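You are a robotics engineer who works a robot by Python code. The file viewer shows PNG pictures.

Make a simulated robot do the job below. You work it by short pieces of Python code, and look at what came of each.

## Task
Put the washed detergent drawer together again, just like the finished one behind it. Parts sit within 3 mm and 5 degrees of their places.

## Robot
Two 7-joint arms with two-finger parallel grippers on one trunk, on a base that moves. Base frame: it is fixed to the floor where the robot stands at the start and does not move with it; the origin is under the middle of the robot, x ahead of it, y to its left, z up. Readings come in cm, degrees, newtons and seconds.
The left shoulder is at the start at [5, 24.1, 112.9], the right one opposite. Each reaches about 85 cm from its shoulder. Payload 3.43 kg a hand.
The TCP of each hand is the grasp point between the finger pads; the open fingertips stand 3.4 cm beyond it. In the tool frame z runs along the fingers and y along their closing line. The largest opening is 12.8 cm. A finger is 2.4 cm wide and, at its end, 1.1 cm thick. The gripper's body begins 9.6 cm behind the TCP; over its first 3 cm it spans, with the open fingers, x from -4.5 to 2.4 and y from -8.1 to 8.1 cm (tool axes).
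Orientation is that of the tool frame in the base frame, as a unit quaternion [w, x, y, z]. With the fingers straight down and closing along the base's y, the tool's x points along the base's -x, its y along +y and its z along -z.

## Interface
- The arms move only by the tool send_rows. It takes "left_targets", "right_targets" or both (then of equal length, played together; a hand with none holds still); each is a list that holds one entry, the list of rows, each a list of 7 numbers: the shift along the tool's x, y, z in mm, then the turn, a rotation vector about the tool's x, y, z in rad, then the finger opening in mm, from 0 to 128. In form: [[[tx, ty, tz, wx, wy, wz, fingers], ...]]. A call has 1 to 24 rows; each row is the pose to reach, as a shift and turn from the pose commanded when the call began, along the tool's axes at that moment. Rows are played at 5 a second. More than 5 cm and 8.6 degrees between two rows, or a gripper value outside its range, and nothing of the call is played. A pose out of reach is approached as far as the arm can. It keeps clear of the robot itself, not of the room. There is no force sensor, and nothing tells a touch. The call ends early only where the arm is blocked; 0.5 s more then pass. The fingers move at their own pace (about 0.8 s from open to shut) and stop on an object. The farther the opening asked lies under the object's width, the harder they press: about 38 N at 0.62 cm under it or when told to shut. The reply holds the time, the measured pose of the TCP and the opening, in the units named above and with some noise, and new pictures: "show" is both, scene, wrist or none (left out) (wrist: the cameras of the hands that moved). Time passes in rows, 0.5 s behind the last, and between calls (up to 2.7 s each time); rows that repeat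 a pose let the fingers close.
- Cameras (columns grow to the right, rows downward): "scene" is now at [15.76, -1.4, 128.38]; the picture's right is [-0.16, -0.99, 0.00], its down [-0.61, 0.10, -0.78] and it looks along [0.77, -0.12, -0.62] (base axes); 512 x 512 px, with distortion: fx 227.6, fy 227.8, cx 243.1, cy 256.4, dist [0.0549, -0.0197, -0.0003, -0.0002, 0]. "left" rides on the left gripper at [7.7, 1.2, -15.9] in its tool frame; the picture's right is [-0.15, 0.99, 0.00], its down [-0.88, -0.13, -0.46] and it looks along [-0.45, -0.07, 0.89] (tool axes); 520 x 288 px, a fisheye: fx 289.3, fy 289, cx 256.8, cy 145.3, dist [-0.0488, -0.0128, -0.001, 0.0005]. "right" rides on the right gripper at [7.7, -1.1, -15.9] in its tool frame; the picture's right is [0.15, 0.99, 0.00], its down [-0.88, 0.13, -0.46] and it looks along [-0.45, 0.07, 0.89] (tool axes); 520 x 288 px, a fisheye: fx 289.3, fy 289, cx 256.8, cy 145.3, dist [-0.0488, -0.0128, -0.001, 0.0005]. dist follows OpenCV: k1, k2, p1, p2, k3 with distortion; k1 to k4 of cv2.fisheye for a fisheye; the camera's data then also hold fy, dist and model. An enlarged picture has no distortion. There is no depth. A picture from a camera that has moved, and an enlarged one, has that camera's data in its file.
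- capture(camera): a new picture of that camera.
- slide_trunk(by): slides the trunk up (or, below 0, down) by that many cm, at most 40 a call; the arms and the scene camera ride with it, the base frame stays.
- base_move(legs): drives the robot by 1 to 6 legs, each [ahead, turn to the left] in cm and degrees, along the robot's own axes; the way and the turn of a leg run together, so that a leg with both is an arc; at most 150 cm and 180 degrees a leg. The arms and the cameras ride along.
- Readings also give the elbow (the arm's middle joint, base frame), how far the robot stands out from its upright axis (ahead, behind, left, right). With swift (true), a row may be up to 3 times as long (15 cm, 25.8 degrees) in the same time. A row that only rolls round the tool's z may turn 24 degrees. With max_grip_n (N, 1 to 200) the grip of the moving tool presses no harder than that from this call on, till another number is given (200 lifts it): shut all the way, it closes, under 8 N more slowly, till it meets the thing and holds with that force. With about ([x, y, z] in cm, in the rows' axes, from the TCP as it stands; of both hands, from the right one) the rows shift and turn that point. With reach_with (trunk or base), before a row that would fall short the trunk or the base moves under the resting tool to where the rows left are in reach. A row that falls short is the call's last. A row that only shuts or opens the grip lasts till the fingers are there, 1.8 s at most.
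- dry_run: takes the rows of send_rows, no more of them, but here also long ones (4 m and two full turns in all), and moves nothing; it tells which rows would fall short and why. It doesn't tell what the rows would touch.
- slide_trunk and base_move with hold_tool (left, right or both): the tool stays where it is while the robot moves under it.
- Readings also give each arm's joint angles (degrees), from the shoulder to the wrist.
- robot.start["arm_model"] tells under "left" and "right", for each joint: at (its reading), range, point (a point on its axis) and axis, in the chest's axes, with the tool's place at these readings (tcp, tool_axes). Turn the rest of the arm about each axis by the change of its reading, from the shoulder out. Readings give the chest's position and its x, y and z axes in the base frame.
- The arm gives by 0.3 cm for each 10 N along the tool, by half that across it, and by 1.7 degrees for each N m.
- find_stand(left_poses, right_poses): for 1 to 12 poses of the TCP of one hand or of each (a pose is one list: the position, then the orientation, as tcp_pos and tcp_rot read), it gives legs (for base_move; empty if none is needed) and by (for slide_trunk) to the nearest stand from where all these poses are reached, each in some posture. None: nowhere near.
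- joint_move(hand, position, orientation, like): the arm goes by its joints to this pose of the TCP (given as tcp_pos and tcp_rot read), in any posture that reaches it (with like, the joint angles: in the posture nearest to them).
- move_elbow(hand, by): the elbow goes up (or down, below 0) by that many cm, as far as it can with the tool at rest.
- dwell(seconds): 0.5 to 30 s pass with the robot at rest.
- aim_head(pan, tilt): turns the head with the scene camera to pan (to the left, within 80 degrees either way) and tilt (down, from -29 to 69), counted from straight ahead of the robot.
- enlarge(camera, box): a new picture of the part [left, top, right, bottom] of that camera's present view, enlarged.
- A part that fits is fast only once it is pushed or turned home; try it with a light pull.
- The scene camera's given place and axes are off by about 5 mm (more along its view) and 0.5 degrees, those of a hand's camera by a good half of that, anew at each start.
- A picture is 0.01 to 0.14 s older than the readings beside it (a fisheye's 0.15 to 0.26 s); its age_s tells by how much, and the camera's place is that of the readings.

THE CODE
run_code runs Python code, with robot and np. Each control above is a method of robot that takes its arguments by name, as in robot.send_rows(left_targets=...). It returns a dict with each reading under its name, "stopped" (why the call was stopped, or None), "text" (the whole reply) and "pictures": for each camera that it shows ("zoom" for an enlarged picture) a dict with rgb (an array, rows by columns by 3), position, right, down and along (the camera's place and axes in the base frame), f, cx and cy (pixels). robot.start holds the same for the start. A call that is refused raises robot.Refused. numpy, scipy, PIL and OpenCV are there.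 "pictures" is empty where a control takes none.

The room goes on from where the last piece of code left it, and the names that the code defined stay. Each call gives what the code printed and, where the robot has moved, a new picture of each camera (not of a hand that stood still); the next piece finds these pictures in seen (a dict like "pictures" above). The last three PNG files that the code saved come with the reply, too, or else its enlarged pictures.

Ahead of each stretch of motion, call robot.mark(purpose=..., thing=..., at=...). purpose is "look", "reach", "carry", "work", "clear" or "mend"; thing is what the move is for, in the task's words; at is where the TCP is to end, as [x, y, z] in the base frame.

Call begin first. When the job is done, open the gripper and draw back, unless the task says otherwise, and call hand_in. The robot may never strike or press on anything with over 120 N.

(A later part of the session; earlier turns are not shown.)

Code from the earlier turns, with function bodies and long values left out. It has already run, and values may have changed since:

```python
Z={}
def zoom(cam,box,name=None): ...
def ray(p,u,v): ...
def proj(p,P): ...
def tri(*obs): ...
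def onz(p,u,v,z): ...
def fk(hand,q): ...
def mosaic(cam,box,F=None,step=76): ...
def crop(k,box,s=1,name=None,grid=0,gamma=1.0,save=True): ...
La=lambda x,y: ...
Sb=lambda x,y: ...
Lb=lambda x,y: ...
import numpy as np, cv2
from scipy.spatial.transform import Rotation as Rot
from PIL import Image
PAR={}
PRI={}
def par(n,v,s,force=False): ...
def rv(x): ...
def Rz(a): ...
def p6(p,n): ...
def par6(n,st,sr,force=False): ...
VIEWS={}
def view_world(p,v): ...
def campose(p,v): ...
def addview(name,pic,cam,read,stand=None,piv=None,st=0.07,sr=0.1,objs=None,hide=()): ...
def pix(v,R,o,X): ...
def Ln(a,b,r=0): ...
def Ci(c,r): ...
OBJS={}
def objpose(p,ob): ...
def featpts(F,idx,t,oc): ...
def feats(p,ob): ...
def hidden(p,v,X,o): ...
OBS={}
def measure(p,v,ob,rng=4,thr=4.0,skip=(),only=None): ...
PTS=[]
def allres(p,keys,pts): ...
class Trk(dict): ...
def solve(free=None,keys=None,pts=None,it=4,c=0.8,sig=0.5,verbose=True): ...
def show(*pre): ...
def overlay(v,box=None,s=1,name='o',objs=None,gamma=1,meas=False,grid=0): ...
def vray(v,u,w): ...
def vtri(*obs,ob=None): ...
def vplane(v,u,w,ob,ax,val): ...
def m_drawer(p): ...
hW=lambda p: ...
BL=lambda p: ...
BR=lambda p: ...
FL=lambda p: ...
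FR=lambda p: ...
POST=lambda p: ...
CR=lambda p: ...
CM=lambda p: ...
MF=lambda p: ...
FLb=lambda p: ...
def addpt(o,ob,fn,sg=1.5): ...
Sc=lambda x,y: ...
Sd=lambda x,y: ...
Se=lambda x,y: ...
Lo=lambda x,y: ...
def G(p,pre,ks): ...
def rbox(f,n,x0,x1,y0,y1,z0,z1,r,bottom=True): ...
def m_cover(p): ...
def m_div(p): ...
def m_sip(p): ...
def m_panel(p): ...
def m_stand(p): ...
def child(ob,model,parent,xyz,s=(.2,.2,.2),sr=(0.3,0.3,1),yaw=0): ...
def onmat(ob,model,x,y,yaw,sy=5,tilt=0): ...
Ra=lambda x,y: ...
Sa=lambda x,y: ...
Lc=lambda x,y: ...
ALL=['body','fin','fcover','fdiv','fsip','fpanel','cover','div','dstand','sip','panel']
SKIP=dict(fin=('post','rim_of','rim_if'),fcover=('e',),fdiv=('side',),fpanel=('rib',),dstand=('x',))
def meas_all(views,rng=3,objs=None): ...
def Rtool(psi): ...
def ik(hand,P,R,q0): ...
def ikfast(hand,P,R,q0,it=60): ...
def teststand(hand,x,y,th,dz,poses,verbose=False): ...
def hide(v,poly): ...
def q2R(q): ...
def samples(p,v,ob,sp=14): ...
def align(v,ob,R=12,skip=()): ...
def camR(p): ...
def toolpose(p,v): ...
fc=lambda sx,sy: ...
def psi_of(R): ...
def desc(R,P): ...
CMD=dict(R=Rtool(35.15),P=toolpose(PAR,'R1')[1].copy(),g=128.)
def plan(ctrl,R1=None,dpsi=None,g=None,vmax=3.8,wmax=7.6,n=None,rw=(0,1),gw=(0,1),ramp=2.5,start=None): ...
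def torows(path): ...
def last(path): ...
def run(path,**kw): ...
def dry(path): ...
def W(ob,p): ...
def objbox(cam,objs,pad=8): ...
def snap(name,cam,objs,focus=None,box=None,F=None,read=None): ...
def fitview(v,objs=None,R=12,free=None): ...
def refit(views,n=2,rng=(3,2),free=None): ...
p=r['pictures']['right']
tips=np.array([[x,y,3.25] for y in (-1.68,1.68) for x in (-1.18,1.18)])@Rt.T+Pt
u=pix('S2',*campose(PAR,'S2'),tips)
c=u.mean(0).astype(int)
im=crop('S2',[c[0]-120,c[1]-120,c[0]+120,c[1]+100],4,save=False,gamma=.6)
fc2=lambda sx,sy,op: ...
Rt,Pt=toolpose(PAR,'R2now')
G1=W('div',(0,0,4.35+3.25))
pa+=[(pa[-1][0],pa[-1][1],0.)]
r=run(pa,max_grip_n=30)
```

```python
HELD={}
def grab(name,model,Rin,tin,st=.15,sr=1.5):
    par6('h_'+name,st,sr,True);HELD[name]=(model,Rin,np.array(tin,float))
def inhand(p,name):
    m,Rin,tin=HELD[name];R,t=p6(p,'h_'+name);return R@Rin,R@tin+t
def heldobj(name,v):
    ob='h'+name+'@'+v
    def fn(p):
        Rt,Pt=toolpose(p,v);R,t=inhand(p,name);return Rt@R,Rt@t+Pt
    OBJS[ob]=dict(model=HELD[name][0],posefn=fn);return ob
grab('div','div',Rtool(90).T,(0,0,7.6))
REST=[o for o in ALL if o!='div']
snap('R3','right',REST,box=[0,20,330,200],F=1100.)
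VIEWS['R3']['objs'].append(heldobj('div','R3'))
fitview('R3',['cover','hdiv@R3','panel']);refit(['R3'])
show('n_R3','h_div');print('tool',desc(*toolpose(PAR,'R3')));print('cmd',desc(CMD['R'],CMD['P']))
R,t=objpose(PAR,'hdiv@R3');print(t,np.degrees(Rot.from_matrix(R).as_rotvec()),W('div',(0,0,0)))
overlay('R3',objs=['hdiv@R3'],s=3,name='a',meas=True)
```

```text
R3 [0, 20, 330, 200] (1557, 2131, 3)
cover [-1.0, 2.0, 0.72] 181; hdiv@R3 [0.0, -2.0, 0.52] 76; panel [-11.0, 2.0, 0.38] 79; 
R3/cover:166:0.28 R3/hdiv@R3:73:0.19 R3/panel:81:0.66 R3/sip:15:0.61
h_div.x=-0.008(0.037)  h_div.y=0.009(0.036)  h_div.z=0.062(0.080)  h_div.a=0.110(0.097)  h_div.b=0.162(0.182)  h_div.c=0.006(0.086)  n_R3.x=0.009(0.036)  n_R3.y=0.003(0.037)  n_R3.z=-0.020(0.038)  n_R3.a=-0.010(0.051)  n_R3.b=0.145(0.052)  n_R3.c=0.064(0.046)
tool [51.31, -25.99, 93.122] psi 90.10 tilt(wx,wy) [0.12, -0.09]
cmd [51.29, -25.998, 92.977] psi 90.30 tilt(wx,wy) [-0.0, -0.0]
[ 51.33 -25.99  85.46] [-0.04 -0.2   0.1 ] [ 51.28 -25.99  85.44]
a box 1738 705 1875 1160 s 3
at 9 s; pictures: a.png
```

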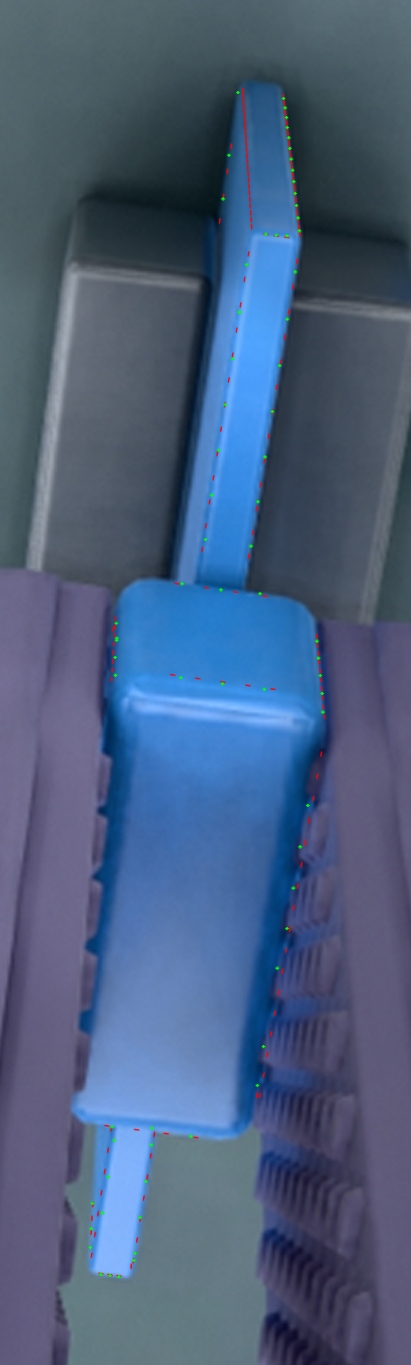

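```python
OBS.pop(('R3','panel'));solve(it=2,verbose=False);refit(['R3'],rng=(2,))
show('n_R3','h_div','zm');print('tool',desc(*toolpose(PAR,'R3')))
def soft(path,start=None):
    """ease the end so that the pictures show the arm at rest"""
    C=start or CMD
    a=path[-2] if len(path)>1 else (C['P'],C['R'],C['g']);b=path[-1];w=Rot.from_matrix(b[1]@a[1].T).as_rotvec()
    return path[:-1]+[(a[0]+(b[0]-a[0])*f,rv(w*f)@a[1],b[2]) for f in (.7,.96,1)]
def toolfor(name,R,t):
    Ri,ti=inhand(PAR,name);Rt=R@Ri.T;return Rt,t-Rt@ti
def partgoal(xyz,yaw=0):
    Rb,tb=objpose(PAR,'body');return Rb@Rz(yaw),Rb@np.array(xyz,float)+tb
show('fdiv')
Rg,Pg=toolfor('div',*partgoal((5.5,3.68,0.39)));print(desc(Rg,Pg))
P0=CMD['P'].copy();pre=Pg+[0,0,5.75]
pa=soft(plan([P0+[0,0,4],P0+[0,0,9],[54,-19,104],[61.5,1,104.5],pre+[0,0,4.5],pre],Rtool(psi_of(Rg)),vmax=3.6))
for p_ in pa: print(p_[0])
dry(pa)
```

```text
R3/cover:174:0.31 R3/hdiv@R3:73:0.19 R3/sip:16:0.38 R3/panel:69:0.21
zm=85.440(0.087)  h_div.x=-0.014(0.037)  h_div.y=0.017(0.036)  h_div.z=0.063(0.080)  h_div.a=0.172(0.096)  h_div.b=0.202(0.182)  h_div.c=0.015(0.086)  n_R3.x=-0.006(0.036)  n_R3.y=0.003(0.037)  n_R3.z=-0.024(0.038)  n_R3.a=-0.091(0.050)  n_R3.b=0.005(0.051)  n_R3.c=0.062(0.046)
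tool [51.295, -25.991, 93.119] psi 90.10 tilt(wx,wy) [0.04, -0.23]
fdiv.x=5.490(0.012)  fdiv.y=3.664(0.006)  fdiv.z=0.395(0.009)  fdiv.a=0.000(0.000)  fdiv.b=-0.004(0.065)  fdiv.c=0.105(0.061)
[64.392, 9.098, 93.493] psi 89.48 tilt(wx,wy) [0.2, 0.17]
[ 51.29 -26.    94.02]
[ 51.31 -25.94  96.72]
[ 51.52 -25.4  100.  ]
[ 52.35 -23.27 102.36]
[ 53.5  -20.25 103.3 ]
[ 54.69 -17.13 103.72]
[ 55.87 -13.98 103.96]
[ 57.06 -10.83 104.12]
[ 58.24  -7.67 104.21]
[ 59.42  -4.51 104.26]
[ 60.59  -1.35 104.24]
[ 61.75   1.81 104.16]
[ 62.9    4.96 103.8 ]
[ 63.94   7.83 102.53]
[ 64.36   9.02 100.24]
[64.38  9.08 99.54]
[64.39  9.09 99.28]
[64.39  9.1  99.24]
every row is in reach
at 9 s; pictures: scene
```

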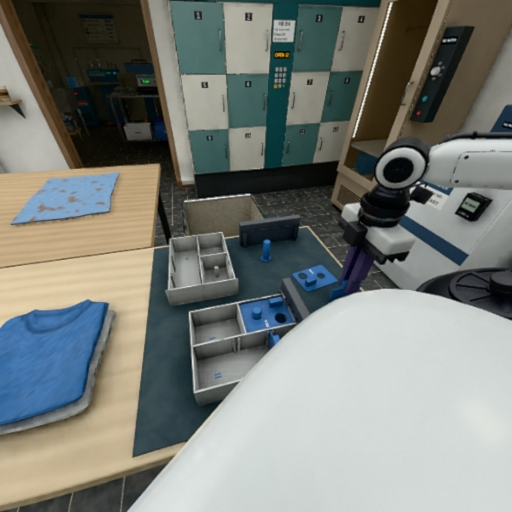

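```python
pa=soft(plan([P0+[0,0,4],P0+[0,0,9],[54,-19,104],[61.5,1,104.5],pre+[0,0,4.5],pre],Rtool(psi_of(Rg)),vmax=3.9,ramp=4))
print(len(pa),[p_[0][2].round(1) for p_ in pa])
robot.mark(purpose='carry',thing='divider',at=Pg.tolist())
r=run(pa)
```

```text
19 [np.float64(93.6), np.float64(95.5), np.float64(98.3), np.float64(101.3), np.float64(102.9), np.float64(103.5), np.float64(103.9), np.float64(104.0), np.float64(104.2), np.float64(104.2), np.float64(104.3), np.float64(104.2), np.float64(104.0), np.float64(103.3), np.float64(101.6), np.float64(99.9), np.float64(99.4), np.float64(99.3), np.float64(99.2)]
t 12.9 cmd [64.392, 9.098, 99.243] psi 89.48 tilt(wx,wy) [-0.0, -0.0] 
 read [64.17, 9.21, 99.45] psi 89.11 tilt(wx,wy) [-0.24, -0.24] open 1.09 [-46.6, 141.9, 43.6, 91.0, 123.3, -76.0, -19.1] elbow [52.74, -17.66, 129.08] chest [8.54, 2.73, 112.96]
at 13 s; pictures: scene, right
```

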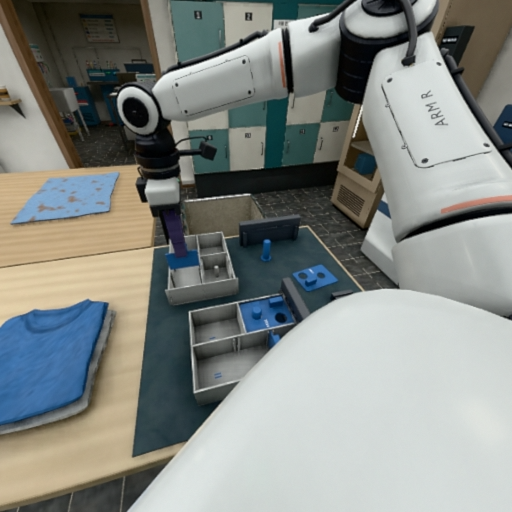

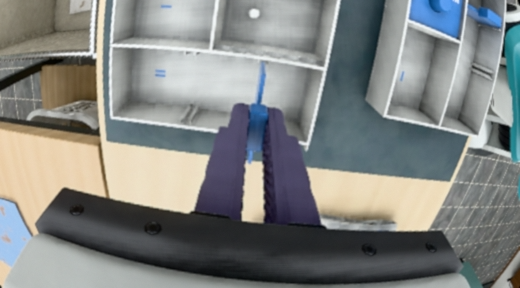

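```python
STAT=[o for o in ALL if o not in('div','dstand')]
def look3(i,held,static,rbox_=None,sbox=None,lbox=None,left=True,Rr=12):
    v='R%d'%i;snap(v,'right',static,focus=['body'],box=rbox_,F=1100.);vs=[v]
    ho=heldobj(held,v) if held else None
    snap('S%d'%i,'scene',static,box=sbox or [155,205,250,310]);vs.append('S%d'%i)
    if left: snap('L%d'%i,'left',static,box=lbox or [0,40,80,190]);vs.append('L%d'%i)
    for w in vs:
        if ho: VIEWS[w]['objs'].append(ho)
        fitview(w,['body']+([ho] if ho else []),R=Rr if w[0]=='R' else 7)
    refit(vs)
    show('n_'+v);Rt,Pt=toolpose(PAR,v);print('tool',desc(Rt,Pt));print('cmd ',desc(CMD['R'],CMD['P']))
    if ho: show('h_'+held);rel(ho)
    return vs,ho
def rel(ob,to='body'):
    R,t=objpose(PAR,ob);Rb,tb=objpose(PAR,to);print(ob,'in',to,((t-tb)@Rb).round(3).tolist(),'rot',np.degrees(Rot.from_matrix(Rb.T@R).as_rotvec()).round(2).tolist())
vs,ho=look3(4,'div',STAT,rbox_=[100,0,350,170])
overlay('R4',objs=['body',ho],s=2,name='a',gamma=1.4);overlay('S4',objs=['body',ho],s=2.5,name='b');overlay('L4',objs=['body',ho],s=2.5,name='c',gamma=1.4)
```

```text
R4 [100, 0, 350, 170] (901, 1228, 3)
S4 [155, 205, 250, 310] (686, 656, 3)
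L4 [0, 40, 80, 190] (894, 634, 3)
body [-2.0, -7.0, 0.52] 282; hdiv@R4 [0.0, -1.0, 0.59] 100; 
body [0.0, 1.0, 0.67] 290; hdiv@R4 [0.0, 1.0, 0.66] 59; 
body [1.0, 2.0, 0.58] 124; hdiv@R4 [-2.0, 1.0, 0.65] 33; 
R4/body:300:0.37 R4/hdiv@R4:100:0.39 S4/body:266:0.22 S4/hdiv@R4:59:0.62 L4/body:124:0.17 L4/hdiv@R4:32:0.28 S4/fin:57:0.11 S4/fsip:5:0.31 S4/panel:49:0.23 L4/fin:41:0.09 L4/fcover:3:0.48 L4/sip:12:0.34 L4/panel:4:0.58
n_R4.x=-0.038(0.036)  n_R4.y=0.014(0.036)  n_R4.z=0.100(0.029)  n_R4.a=0.088(0.053)  n_R4.b=-0.091(0.050)  n_R4.c=0.300(0.043)
tool [64.564, 9.054, 99.451] psi 89.36 tilt(wx,wy) [-0.02, -0.43]
cmd  [64.392, 9.098, 99.243] psi 89.48 tilt(wx,wy) [-0.0, -0.0]
h_div.x=-0.026(0.034)  h_div.y=0.040(0.034)  h_div.z=0.092(0.077)  h_div.a=0.202(0.064)  h_div.b=0.488(0.092)  h_div.c=-0.042(0.068)
hdiv@R4 in body [5.677, 3.578, 6.37] rot [-0.5, -0.63, 0.04]
a box 72 -6 1193 847 s 1.249
b box 68 151 556 566 s 2.5
c box 73 252 528 754 s 2.5
at 13 s; pictures: a.png, b.png, c.png
```

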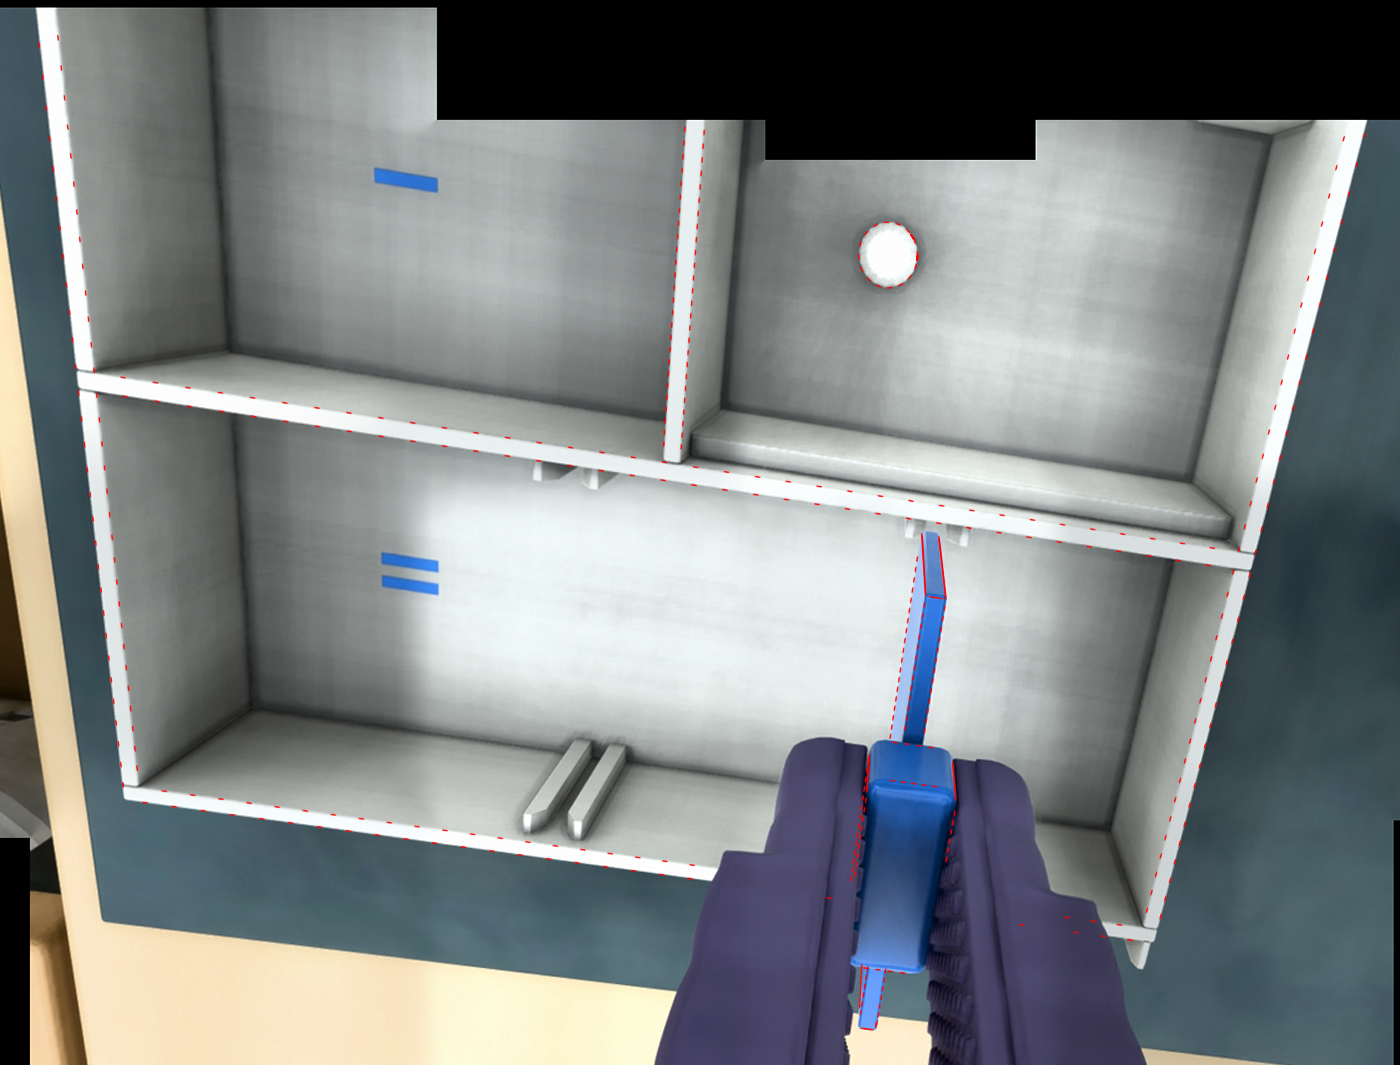

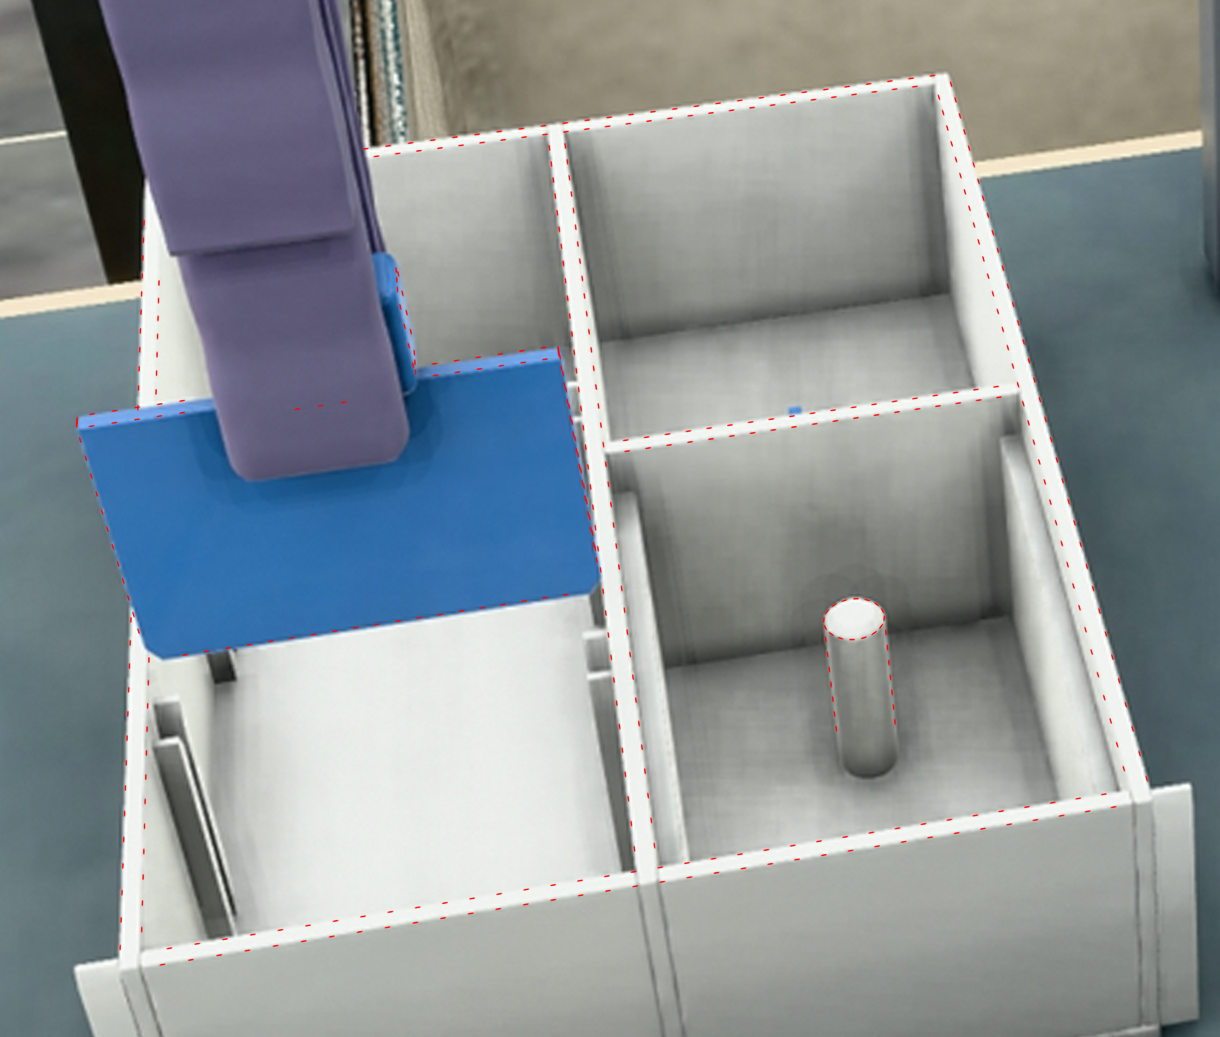

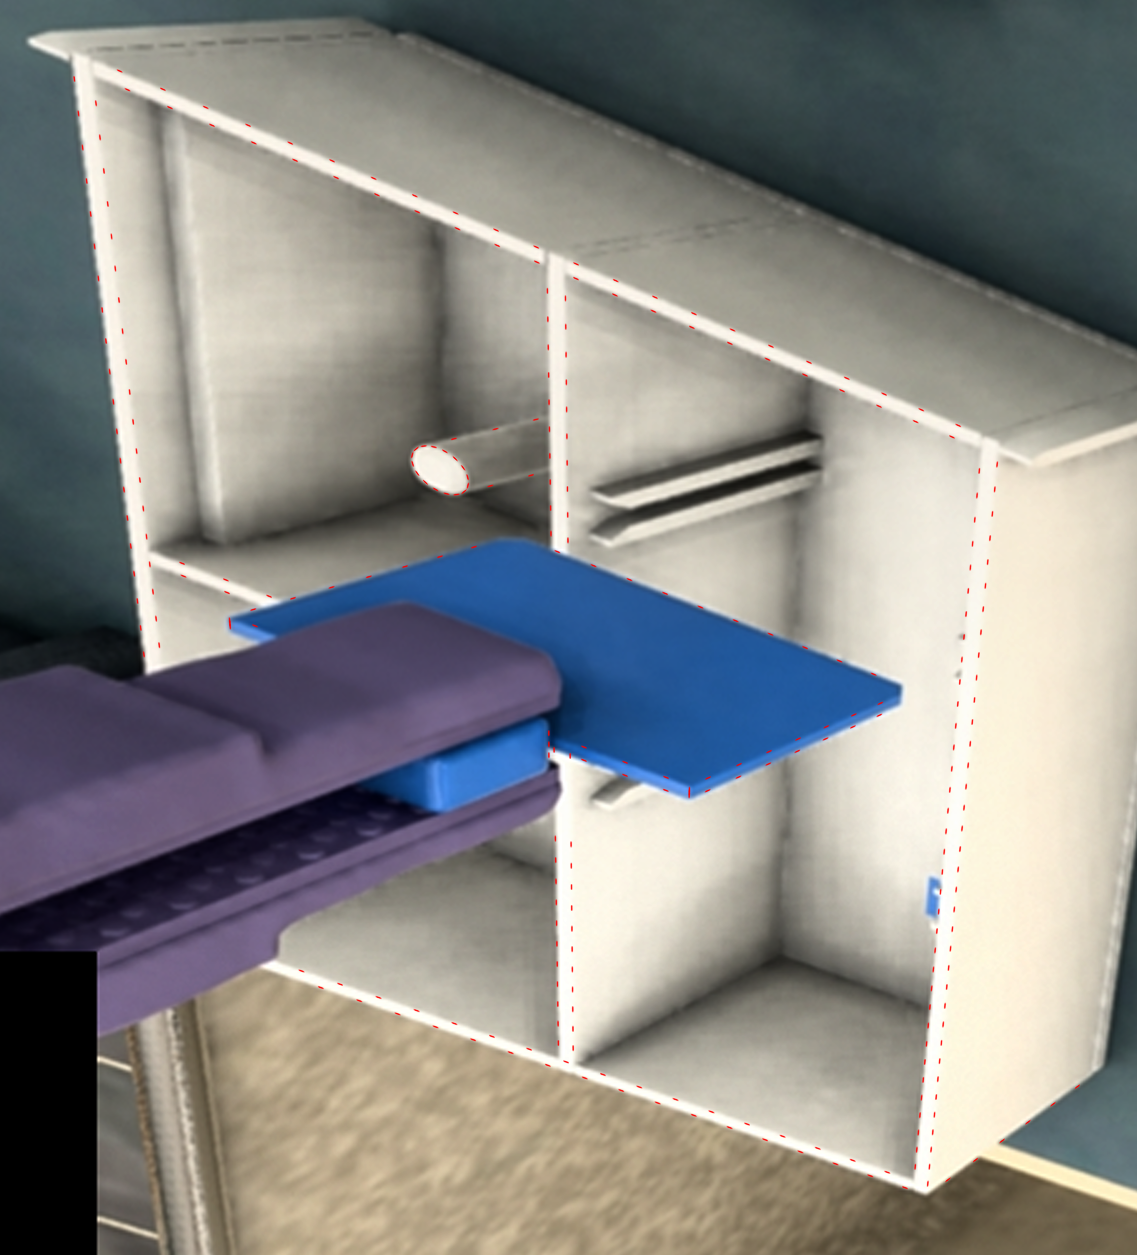

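```python
# back to the commanded frame that matched the settled pose
CMD['P']=CMD['P']+[0.037,0.012,0.146];CMD['R']=rv(np.radians([-.09,-.19,-.15]))@CMD['R']
def aim(v,Rg,Pg,k=0.5):
    """command that should bring the tool to (Rg,Pg), taking the share k of the present following error as lasting"""
    Rt,Pt=toolpose(PAR,v);e=Pt-CMD['P'];w=Rot.from_matrix(Rt@CMD['R'].T).as_rotvec()
    print('following error',e.round(3).tolist(),np.degrees(w).round(2).tolist())
    return rv(-k*w)@Rg,Pg-k*e
Rg,Pg=toolfor('div',*partgoal((5.49,3.68,0.39)));Rc,Pc=aim('R4',Rg,Pg);print(desc(Rc,Pc))
def vline(Rc,Pc,hs,g=None): return [(Pc+[0,0,h],Rc,CMD['g'] if g is None else g) for h in hs]
pa=vline(Rc,Pc,[5.55,5.1,4.5,3.8,2.9,2.0,1.1,0.4,-0.05,-0.25,-0.3,-0.3])
robot.mark(purpose='work',thing='divider',at=Pg.tolist())
r=run(pa)
```

```text
following error [0.135, -0.056, 0.061] [0.07, -0.24, 0.03]
[64.395, 9.118, 93.44] psi 89.30 tilt(wx,wy) [0.45, 0.32]
t 15.4 cmd [64.395, 9.118, 93.14] psi 89.30 tilt(wx,wy) [0.45, 0.32] 
 read [64.31, 9.28, 93.43] psi 89.03 tilt(wx,wy) [0.41, 0.08] open 1.09 [-52.0, 141.3, 41.4, 93.6, 119.7, -68.1, -17.5] elbow [54.14, -17.37, 127.17] chest [8.49, 2.71, 112.97]
at 15 s; pictures: scene, right
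```

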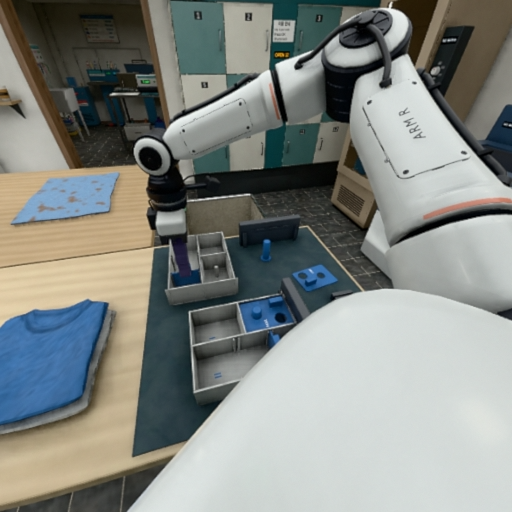

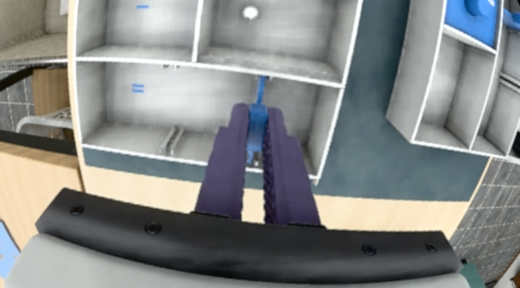

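```python
NB=[0]
def rebody(s=0.3,sy=1.0):
    """the body may have shifted: older views keep their own copy of its pose"""
    old='body%d'%NB[0];NB[0]+=1
    for k in ('x','y','yaw'):
        PAR[old+'.'+k]=PAR['body.'+k];PRI[old+'.'+k]=PRI['body.'+k];PRI['body.'+k]=(PAR['body.'+k],sy if k=='yaw' else s)
    OBJS[old]=dict(model='drawer')
    ren={'body':old}
    for ob in INST:
        o2=ob+'_'+old;ren[ob]=o2
        OBJS[o2]=dict(model=OBJS[ob]['model'],posefn=(lambda ob,old:lambda p:(lambda Rp,tp,R,t:(Rp@R,Rp@t+tp))(*objpose(p,old),*p6(p,ob)))(ob,old))
    for (v,ob) in list(OBS):
        if ob in ren: OBS[(v,ren[ob])]=OBS.pop((v,ob))
    for V in VIEWS.values(): V['objs']=[ren.get(o,o) for o in V['objs']]
    PTS[:]=[(q[0],ren.get(q[1],q[1]),*q[2:]) for q in PTS]
    return old
INST=[]
old=rebody()
child('idiv','div','body',(5.49,3.675,0.39),sr=(1,1,1));INST.append('idiv');SKIP['idiv']=('side',)
STAT=STAT+['idiv']
vs,_=look3(5,None,STAT,rbox_=[65,0,365,190])
rel('idiv');rel('fdiv','fin');rel('body',old)
print('in hand now',(W('idiv',(0,0,0))-toolpose(PAR,'R5')[1])@toolpose(PAR,'R5')[0],'before',inhand(PAR,'div')[1])
overlay('R5',objs=['idiv'],s=2.5,name='a',gamma=1.2);overlay('S5',objs=['body'],s=2.5,name='b');overlay('L5',objs=['body','idiv'],s=2.5,name='c',gamma=1.4)
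```

```text
R5 [65, 0, 365, 190] (1158, 1578, 3)
S5 [155, 205, 250, 310] (686, 656, 3)
L5 [0, 40, 80, 190] (894, 634, 3)
body [6.0, -4.0, 0.62] 320; 
body [0.0, -1.0, 0.7] 324; 
body [1.0, 2.0, 0.62] 127; 
R5/body:318:0.32 S5/body:308:0.17 L5/body:125:0.18 R5/idiv:62:0.49 S5/fin:57:0.14 S5/fsip:5:0.18 S5/panel:51:0.25 S5/idiv:30:0.33 L5/fin:40:0.15 L5/fcover:4:0.34 L5/sip:13:0.22 L5/panel:2:0.57 L5/idiv:15:0.25
n_R5.x=0.104(0.030)  n_R5.y=0.071(0.029)  n_R5.z=0.017(0.026)  n_R5.a=-0.057(0.048)  n_R5.b=-0.007(0.046)  n_R5.c=-0.157(0.045)
tool [64.513, 9.049, 93.436] psi 88.95 tilt(wx,wy) [0.46, -0.05]
cmd  [64.395, 9.118, 93.14] psi 89.30 tilt(wx,wy) [0.45, 0.32]
idiv in body [5.526, 3.633, 0.4] rot [0.05, -0.09, 0.18]
fdiv in fin [5.485, 3.664, 0.389] rot [0.0, 0.03, 0.09]
body in body0 [0.061, 0.026, 0.0] rot [0.0, 0.0, -0.14]
in hand now [0.06 0.03 7.63] before [ 0.04 -0.    7.68]
a box 992 556 1141 962 s 2.5
b box 84 151 554 564 s 2.5
c box 75 254 529 755 s 2.5
at 15 s; pictures: a.png, b.png, c.png
```

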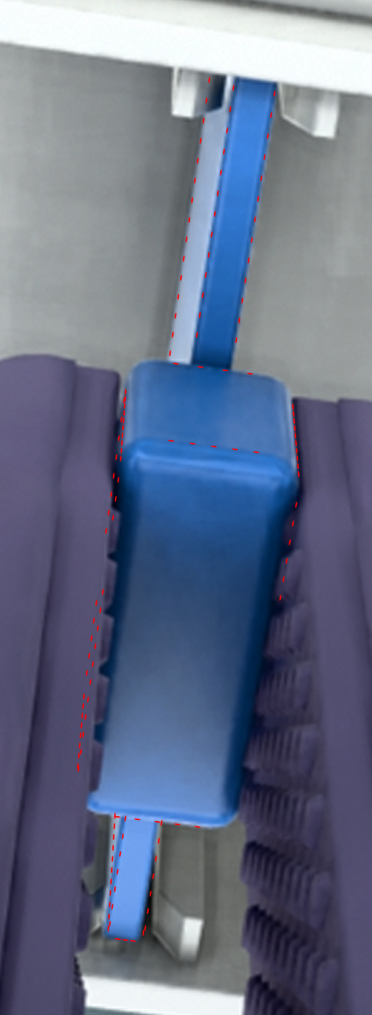

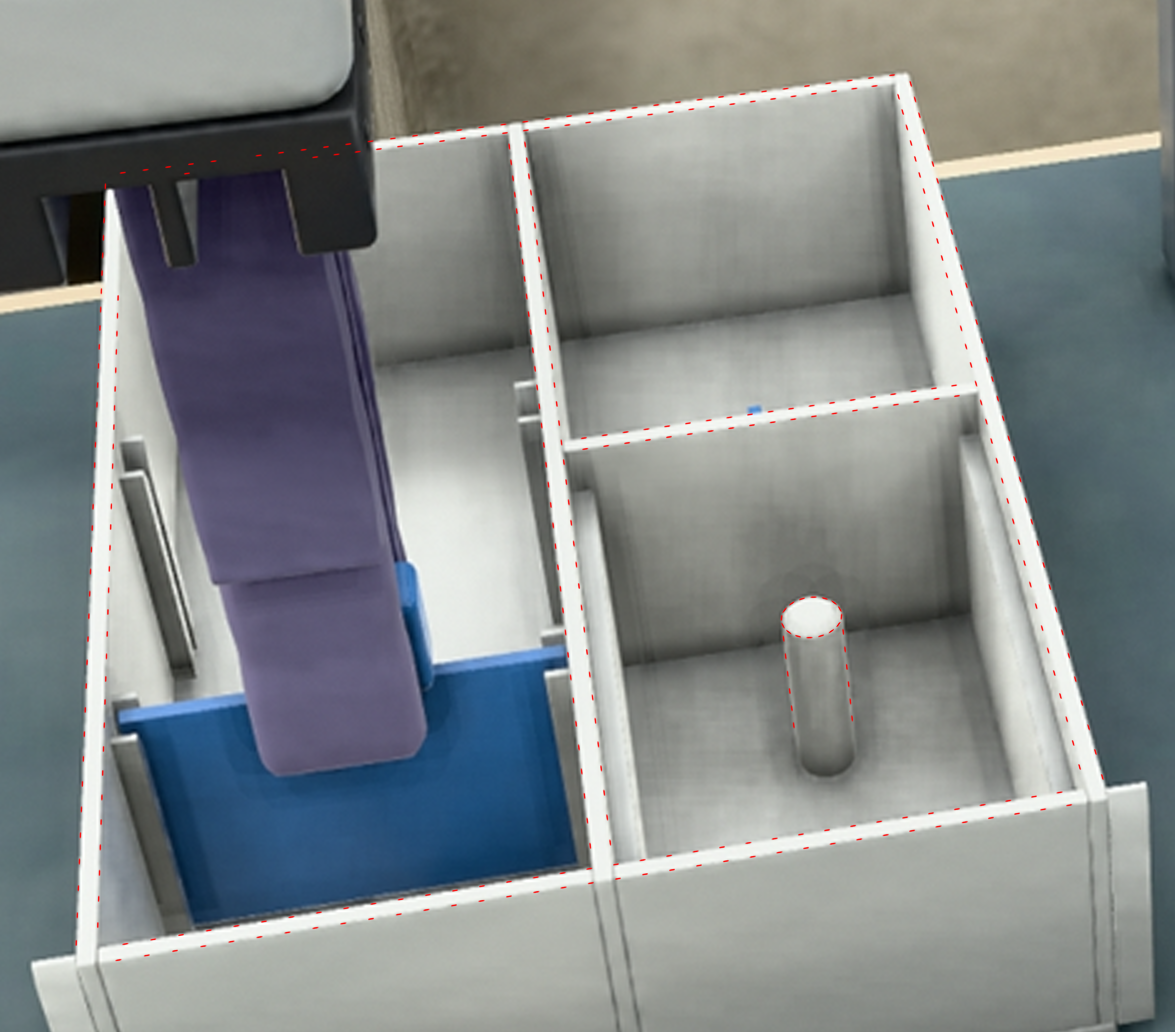

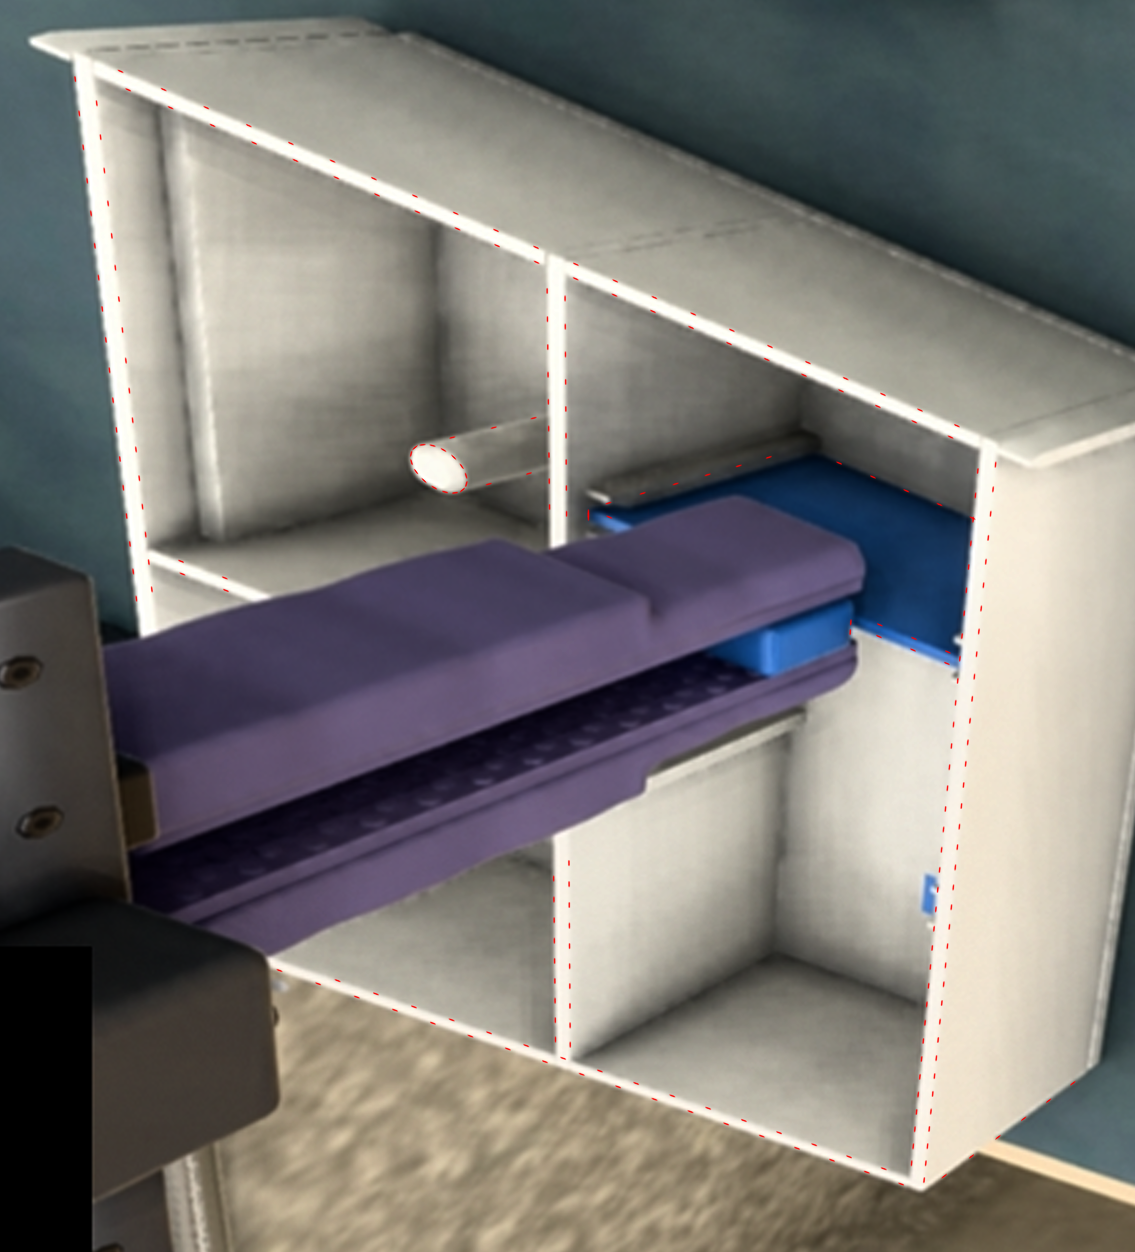

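```python
robot.mark(purpose='work',thing='divider',at=(Pc+[0,0,.2]).tolist())
r=run(vline(Rc,Pc,[0.0,0.2,0.22]))
def probe(tag,parts,sbox=[155,205,250,310],right=True):
    """free 6-DoF check of body and parts in new pictures; leaves the main fit alone"""
    keepP=dict(PAR);keepO=dict(OBS);keepV=set(VIEWS)
    Rb,tb=objpose(PAR,'body');par6('pb',.3,1.5,True)
    OBJS['pb']=dict(model='drawer',posefn=lambda p:(lambda R,t:(Rb@R,Rb@t+tb))(*p6(p,'pb')))
    obs=['pb']
    for ob in parts:
        child('p_'+ob,OBJS[ob]['model'],'pb',[PAR[ob+'.'+k] for k in 'xyz'],s=.3,sr=1.0 if OBJS[ob]['model']!='sip' else (1,1,0));obs.append('p_'+ob);SKIP['p_'+ob]=SKIP.get(ob,())
    SKIP['pb']=SKIP.get('body',())
    others=[o for o in STAT if o!='body' and o not in INST];vs=['S'+tag,'L'+tag]
    snap(vs[0],'scene',others+obs,box=sbox);snap(vs[1],'left',others+obs,box=[0,40,80,190])
    if right: snap('R'+tag,'right',others+obs,focus=['body'],F=1100.);vs.append('R'+tag)
    for v in vs: fitview(v,obs,R=9);meas_all([v],2,others)
    free=['pb.','p_']+['n_'+v+'.' for v in vs]
    for rng in (3,2,0):
        solve(free=free,keys=[k for k in OBS if k[0] in vs],pts=[],it=2,verbose=rng==0)
        if rng: meas_all(vs,rng)
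    show('pb.')
    for ob in obs[1:]: rel(ob,'pb')
    if right: print('tool',desc(*toolpose(PAR,'R'+tag)))
    overlay(vs[0],objs=obs,s=2.2,name='a');overlay(vs[1],objs=obs,s=2.2,name='b',gamma=1.3)
    if right: overlay(vs[2],objs=obs,s=1,name='c',gamma=1.3)
    OBS.clear();OBS.update(keepO)
    for v in set(VIEWS)-keepV: VIEWS.pop(v)
probe('5p',['idiv'])
```

```text
t 16.2 cmd [64.395, 9.118, 93.66] psi 89.30 tilt(wx,wy) [0.45, 0.32] 
 read [64.26, 9.28, 93.74] psi 89.03 tilt(wx,wy) [0.41, 0.08] open 1.09 [-51.8, 141.2, 41.5, 93.6, 119.9, -68.5, -17.5] elbow [53.66, -17.13, 127.14] chest [8.53, 2.73, 112.96]
S5p [155, 205, 250, 310] (686, 656, 3)
L5p [0, 40, 80, 190] (894, 634, 3)
R5p [71, 0, 371, 183] (1105, 1557, 3)
pb [0.0, 0.0, 0.71] 324; p_idiv [-1.0, -4.0, 0.7] 39; 
pb [-1.0, 1.0, 0.63] 124; p_idiv [-2.0, 1.0, 0.64] 15; 
pb [0.0, 9.0, 0.47] 254; p_idiv [0.0, 9.0, 0.54] 67; 
S5p/pb:300:0.19 S5p/p_idiv:32:0.76 S5p/fin:56:0.11 S5p/fsip:5:0.42 S5p/panel:48:0.21 L5p/pb:126:0.15 L5p/p_idiv:15:0.13 L5p/fin:40:0.12 L5p/fcover:3:0.29 L5p/sip:12:0.55 L5p/panel:2:0.95 R5p/pb:318:0.31 R5p/p_idiv:59:0.29
pb.x=-0.008(0.012)  pb.y=0.015(0.010)  pb.z=0.026(0.014)  pb.a=0.095(0.049)  pb.b=-0.012(0.035)  pb.c=0.002(0.034)
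p_idiv in pb [5.52, 3.627, 0.43] rot [-0.17, 0.06, -0.3]
tool [64.506, 9.06, 93.526] psi 88.96 tilt(wx,wy) [0.47, 0.04]
a box 84 150 555 564 s 2.2
b box 72 253 527 755 s 2.2
c box 23 -3 1528 1002 s 0.93
at 16 s; pictures: scene, a.png, b.png, c.png
```

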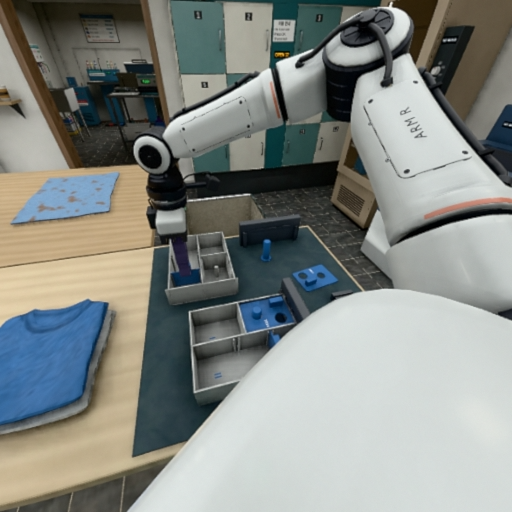

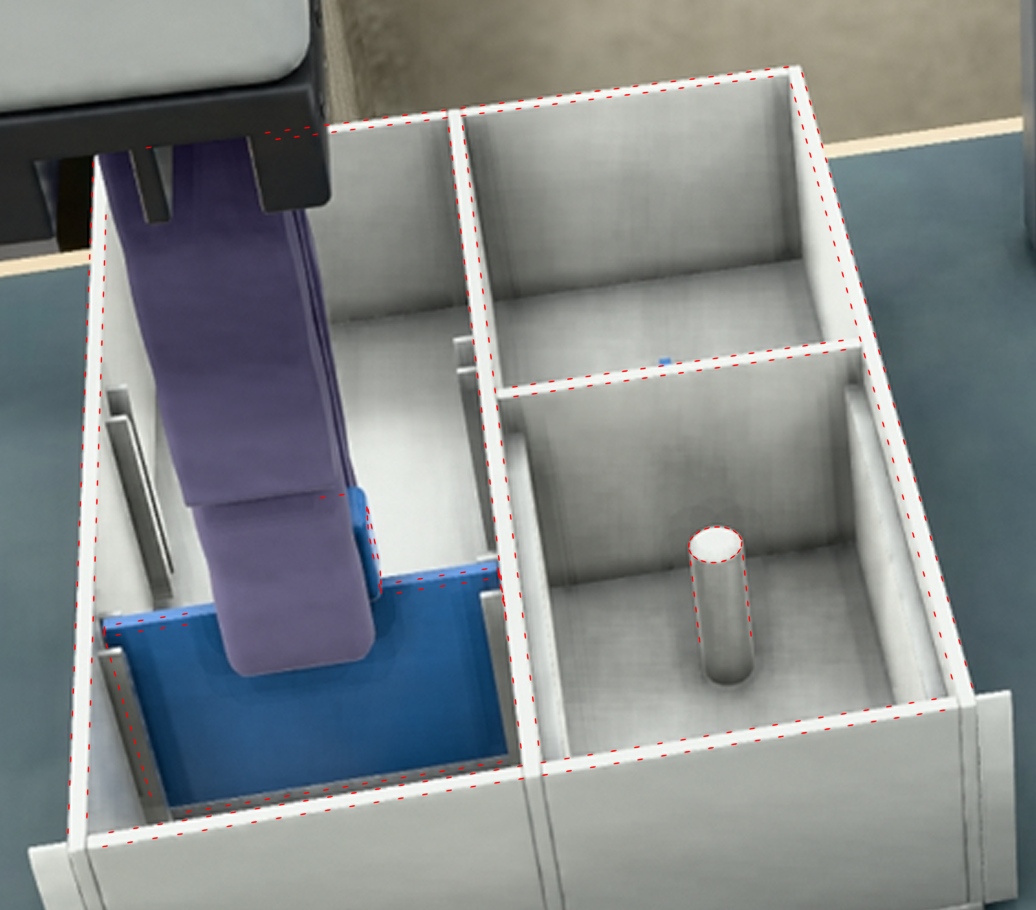

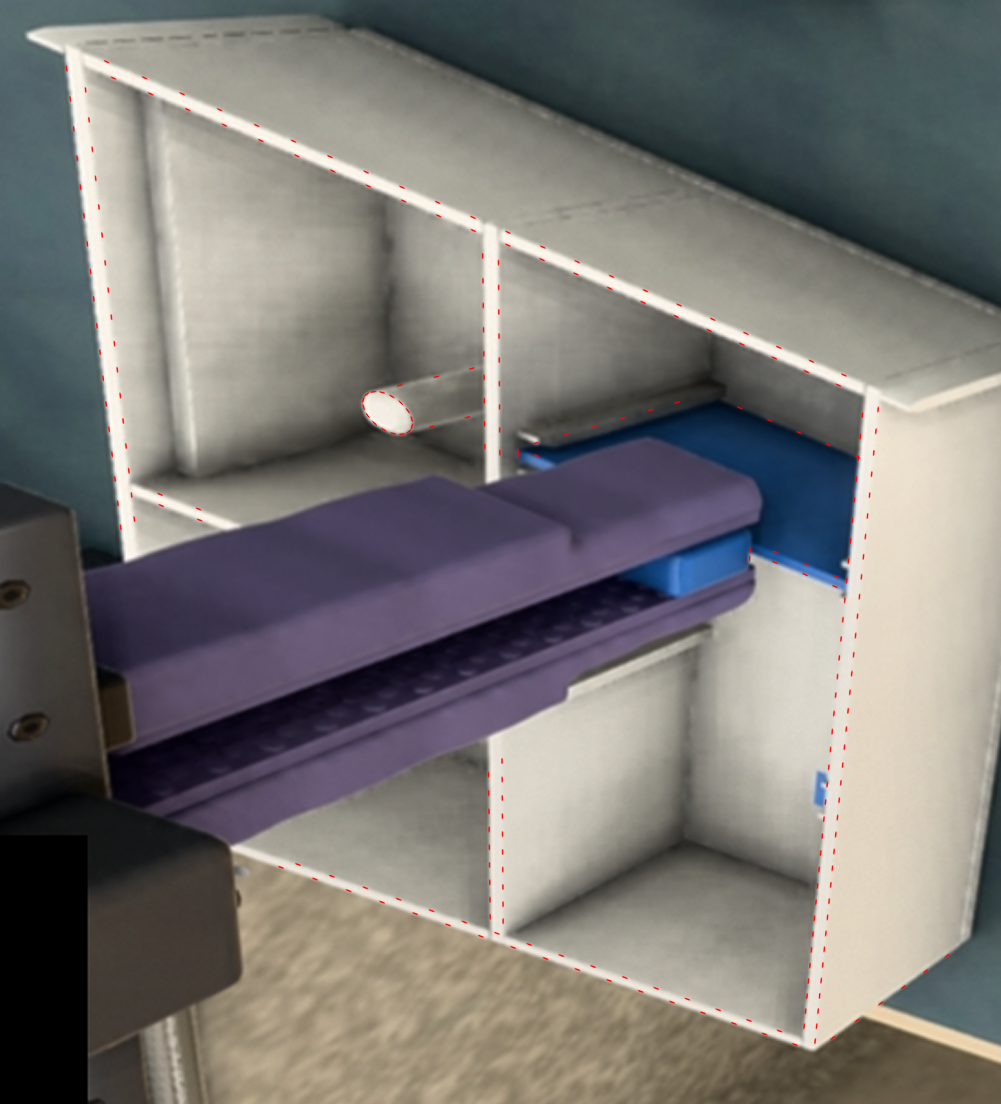

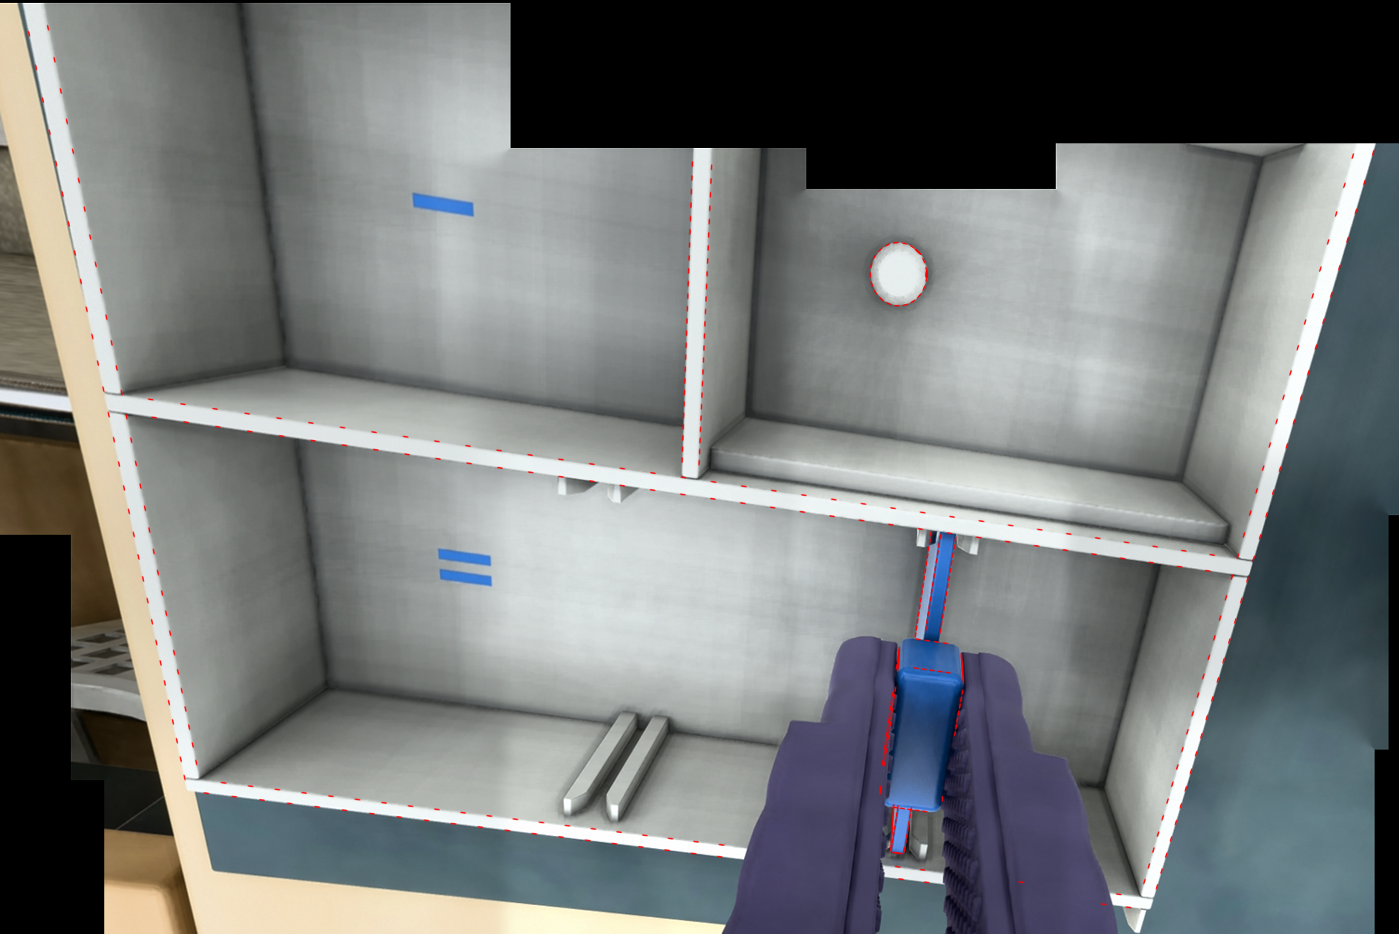

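```python
robot.mark(purpose='work',thing='divider',at=Pg.tolist())
r=run(vline(Rc,Pc,[-0.1,-0.45,-0.45,-0.1]))
robot.mark(purpose='clear',thing='divider',at=(Pc+[0,0,4]).tolist())
r=run(vline(Rc,Pc,[-0.1],g=26)+vline(Rc,Pc,[0.6,2.2,4.0],g=28))
G2=W('sip',(0,0,PAR['s.h']-2.1+3.25));print(G2)
P0=CMD['P'].copy()
pa=plan([P0+[0.3,-1,3],[67,-2,101],G2+[0,0.5,8],G2+[0,0,3.5],G2],Rtool(30),g=36,vmax=3.6,ramp=3,rw=(0,.8))
for p_ in pa: print(p_[0],round(psi_of(p_[1])))
dry(pa)
```

```text
t 17.3 cmd [64.395, 9.118, 93.34] psi 89.30 tilt(wx,wy) [0.45, 0.32] 
 read [64.35, 9.27, 93.47] psi 89.03 tilt(wx,wy) [0.41, 0.08] open 1.09 [-52.0, 141.3, 41.5, 93.6, 119.8, -68.2, -17.5] elbow [54.06, -17.07, 127.2] chest [8.52, 2.72, 112.95]
t 19.6 cmd [64.395, 9.118, 97.44] psi 89.30 tilt(wx,wy) [0.45, 0.32] 
 read [64.48, 9.13, 97.36] psi 89.02 tilt(wx,wy) [0.81, 0.48] open 2.78 [-48.5, 141.0, 43.0, 91.7, 122.5, -73.3, -19.3] elbow [52.95, -17.85, 128.44] chest [8.54, 2.73, 112.96]
[ 70.08 -13.23  92.75]
[64.49  8.76 98.17] 88
[64.83  7.42 99.38] 83
[ 65.38   5.13 100.23] 77
[ 65.99   2.59 100.62] 70
[ 66.62   0.03 100.78] 64
[ 67.26  -2.53 100.84] 57
[ 67.93  -5.08 100.83] 50
[ 68.62  -7.62 100.66] 44
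[ 69.3  -10.1  100.12] 37
[ 69.86 -12.21  98.6 ] 31
[ 70.07 -13.11  95.75] 30
[ 70.08 -13.23  93.55] 30
[ 70.08 -13.23  92.75] 30
every row is in reach
at 20 s; pictures: scene, right
```

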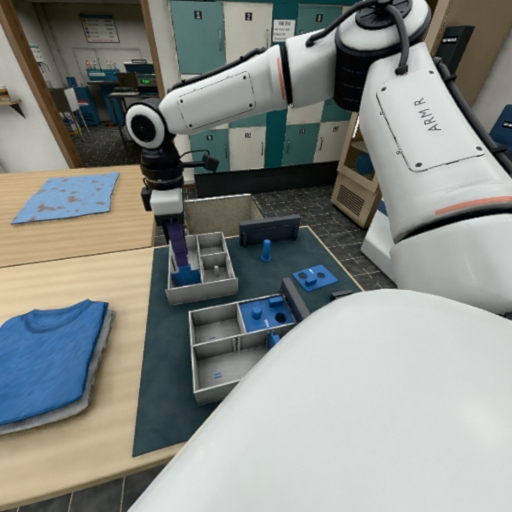

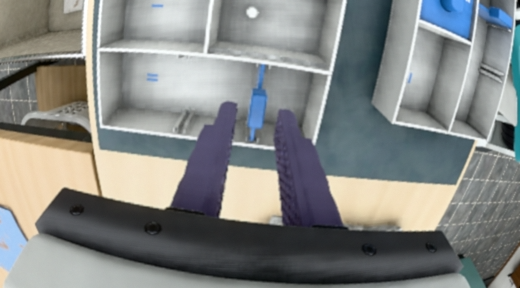

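```python
pa=soft(plan([P0+[0.3,-1,3],[67,-2,101],G2+[0,0.3,8.5],G2+[0,0,4.5],G2],Rtool(30),g=38,vmax=3.6,ramp=3,rw=(0,.8)))
pa+=[(pa[-1][0],pa[-1][1],0.)]
robot.mark(purpose='reach',thing='siphon cap',at=G2.tolist())
r=run(pa,max_grip_n=35)
```

```text
t 23.6 cmd [70.083, -13.233, 92.753] psi 30.00 tilt(wx,wy) [0.0, -0.0] 
 read [69.99, -13.18, 92.82] psi 30.02 tilt(wx,wy) [0.19, 0.17] open 1.75 [-28.3, 110.1, 19.2, 96.0, 107.1, -78.0, 17.5] elbow [48.57, -33.7, 122.22] chest [8.54, 2.73, 112.98]
at 24 s; pictures: scene, right
```

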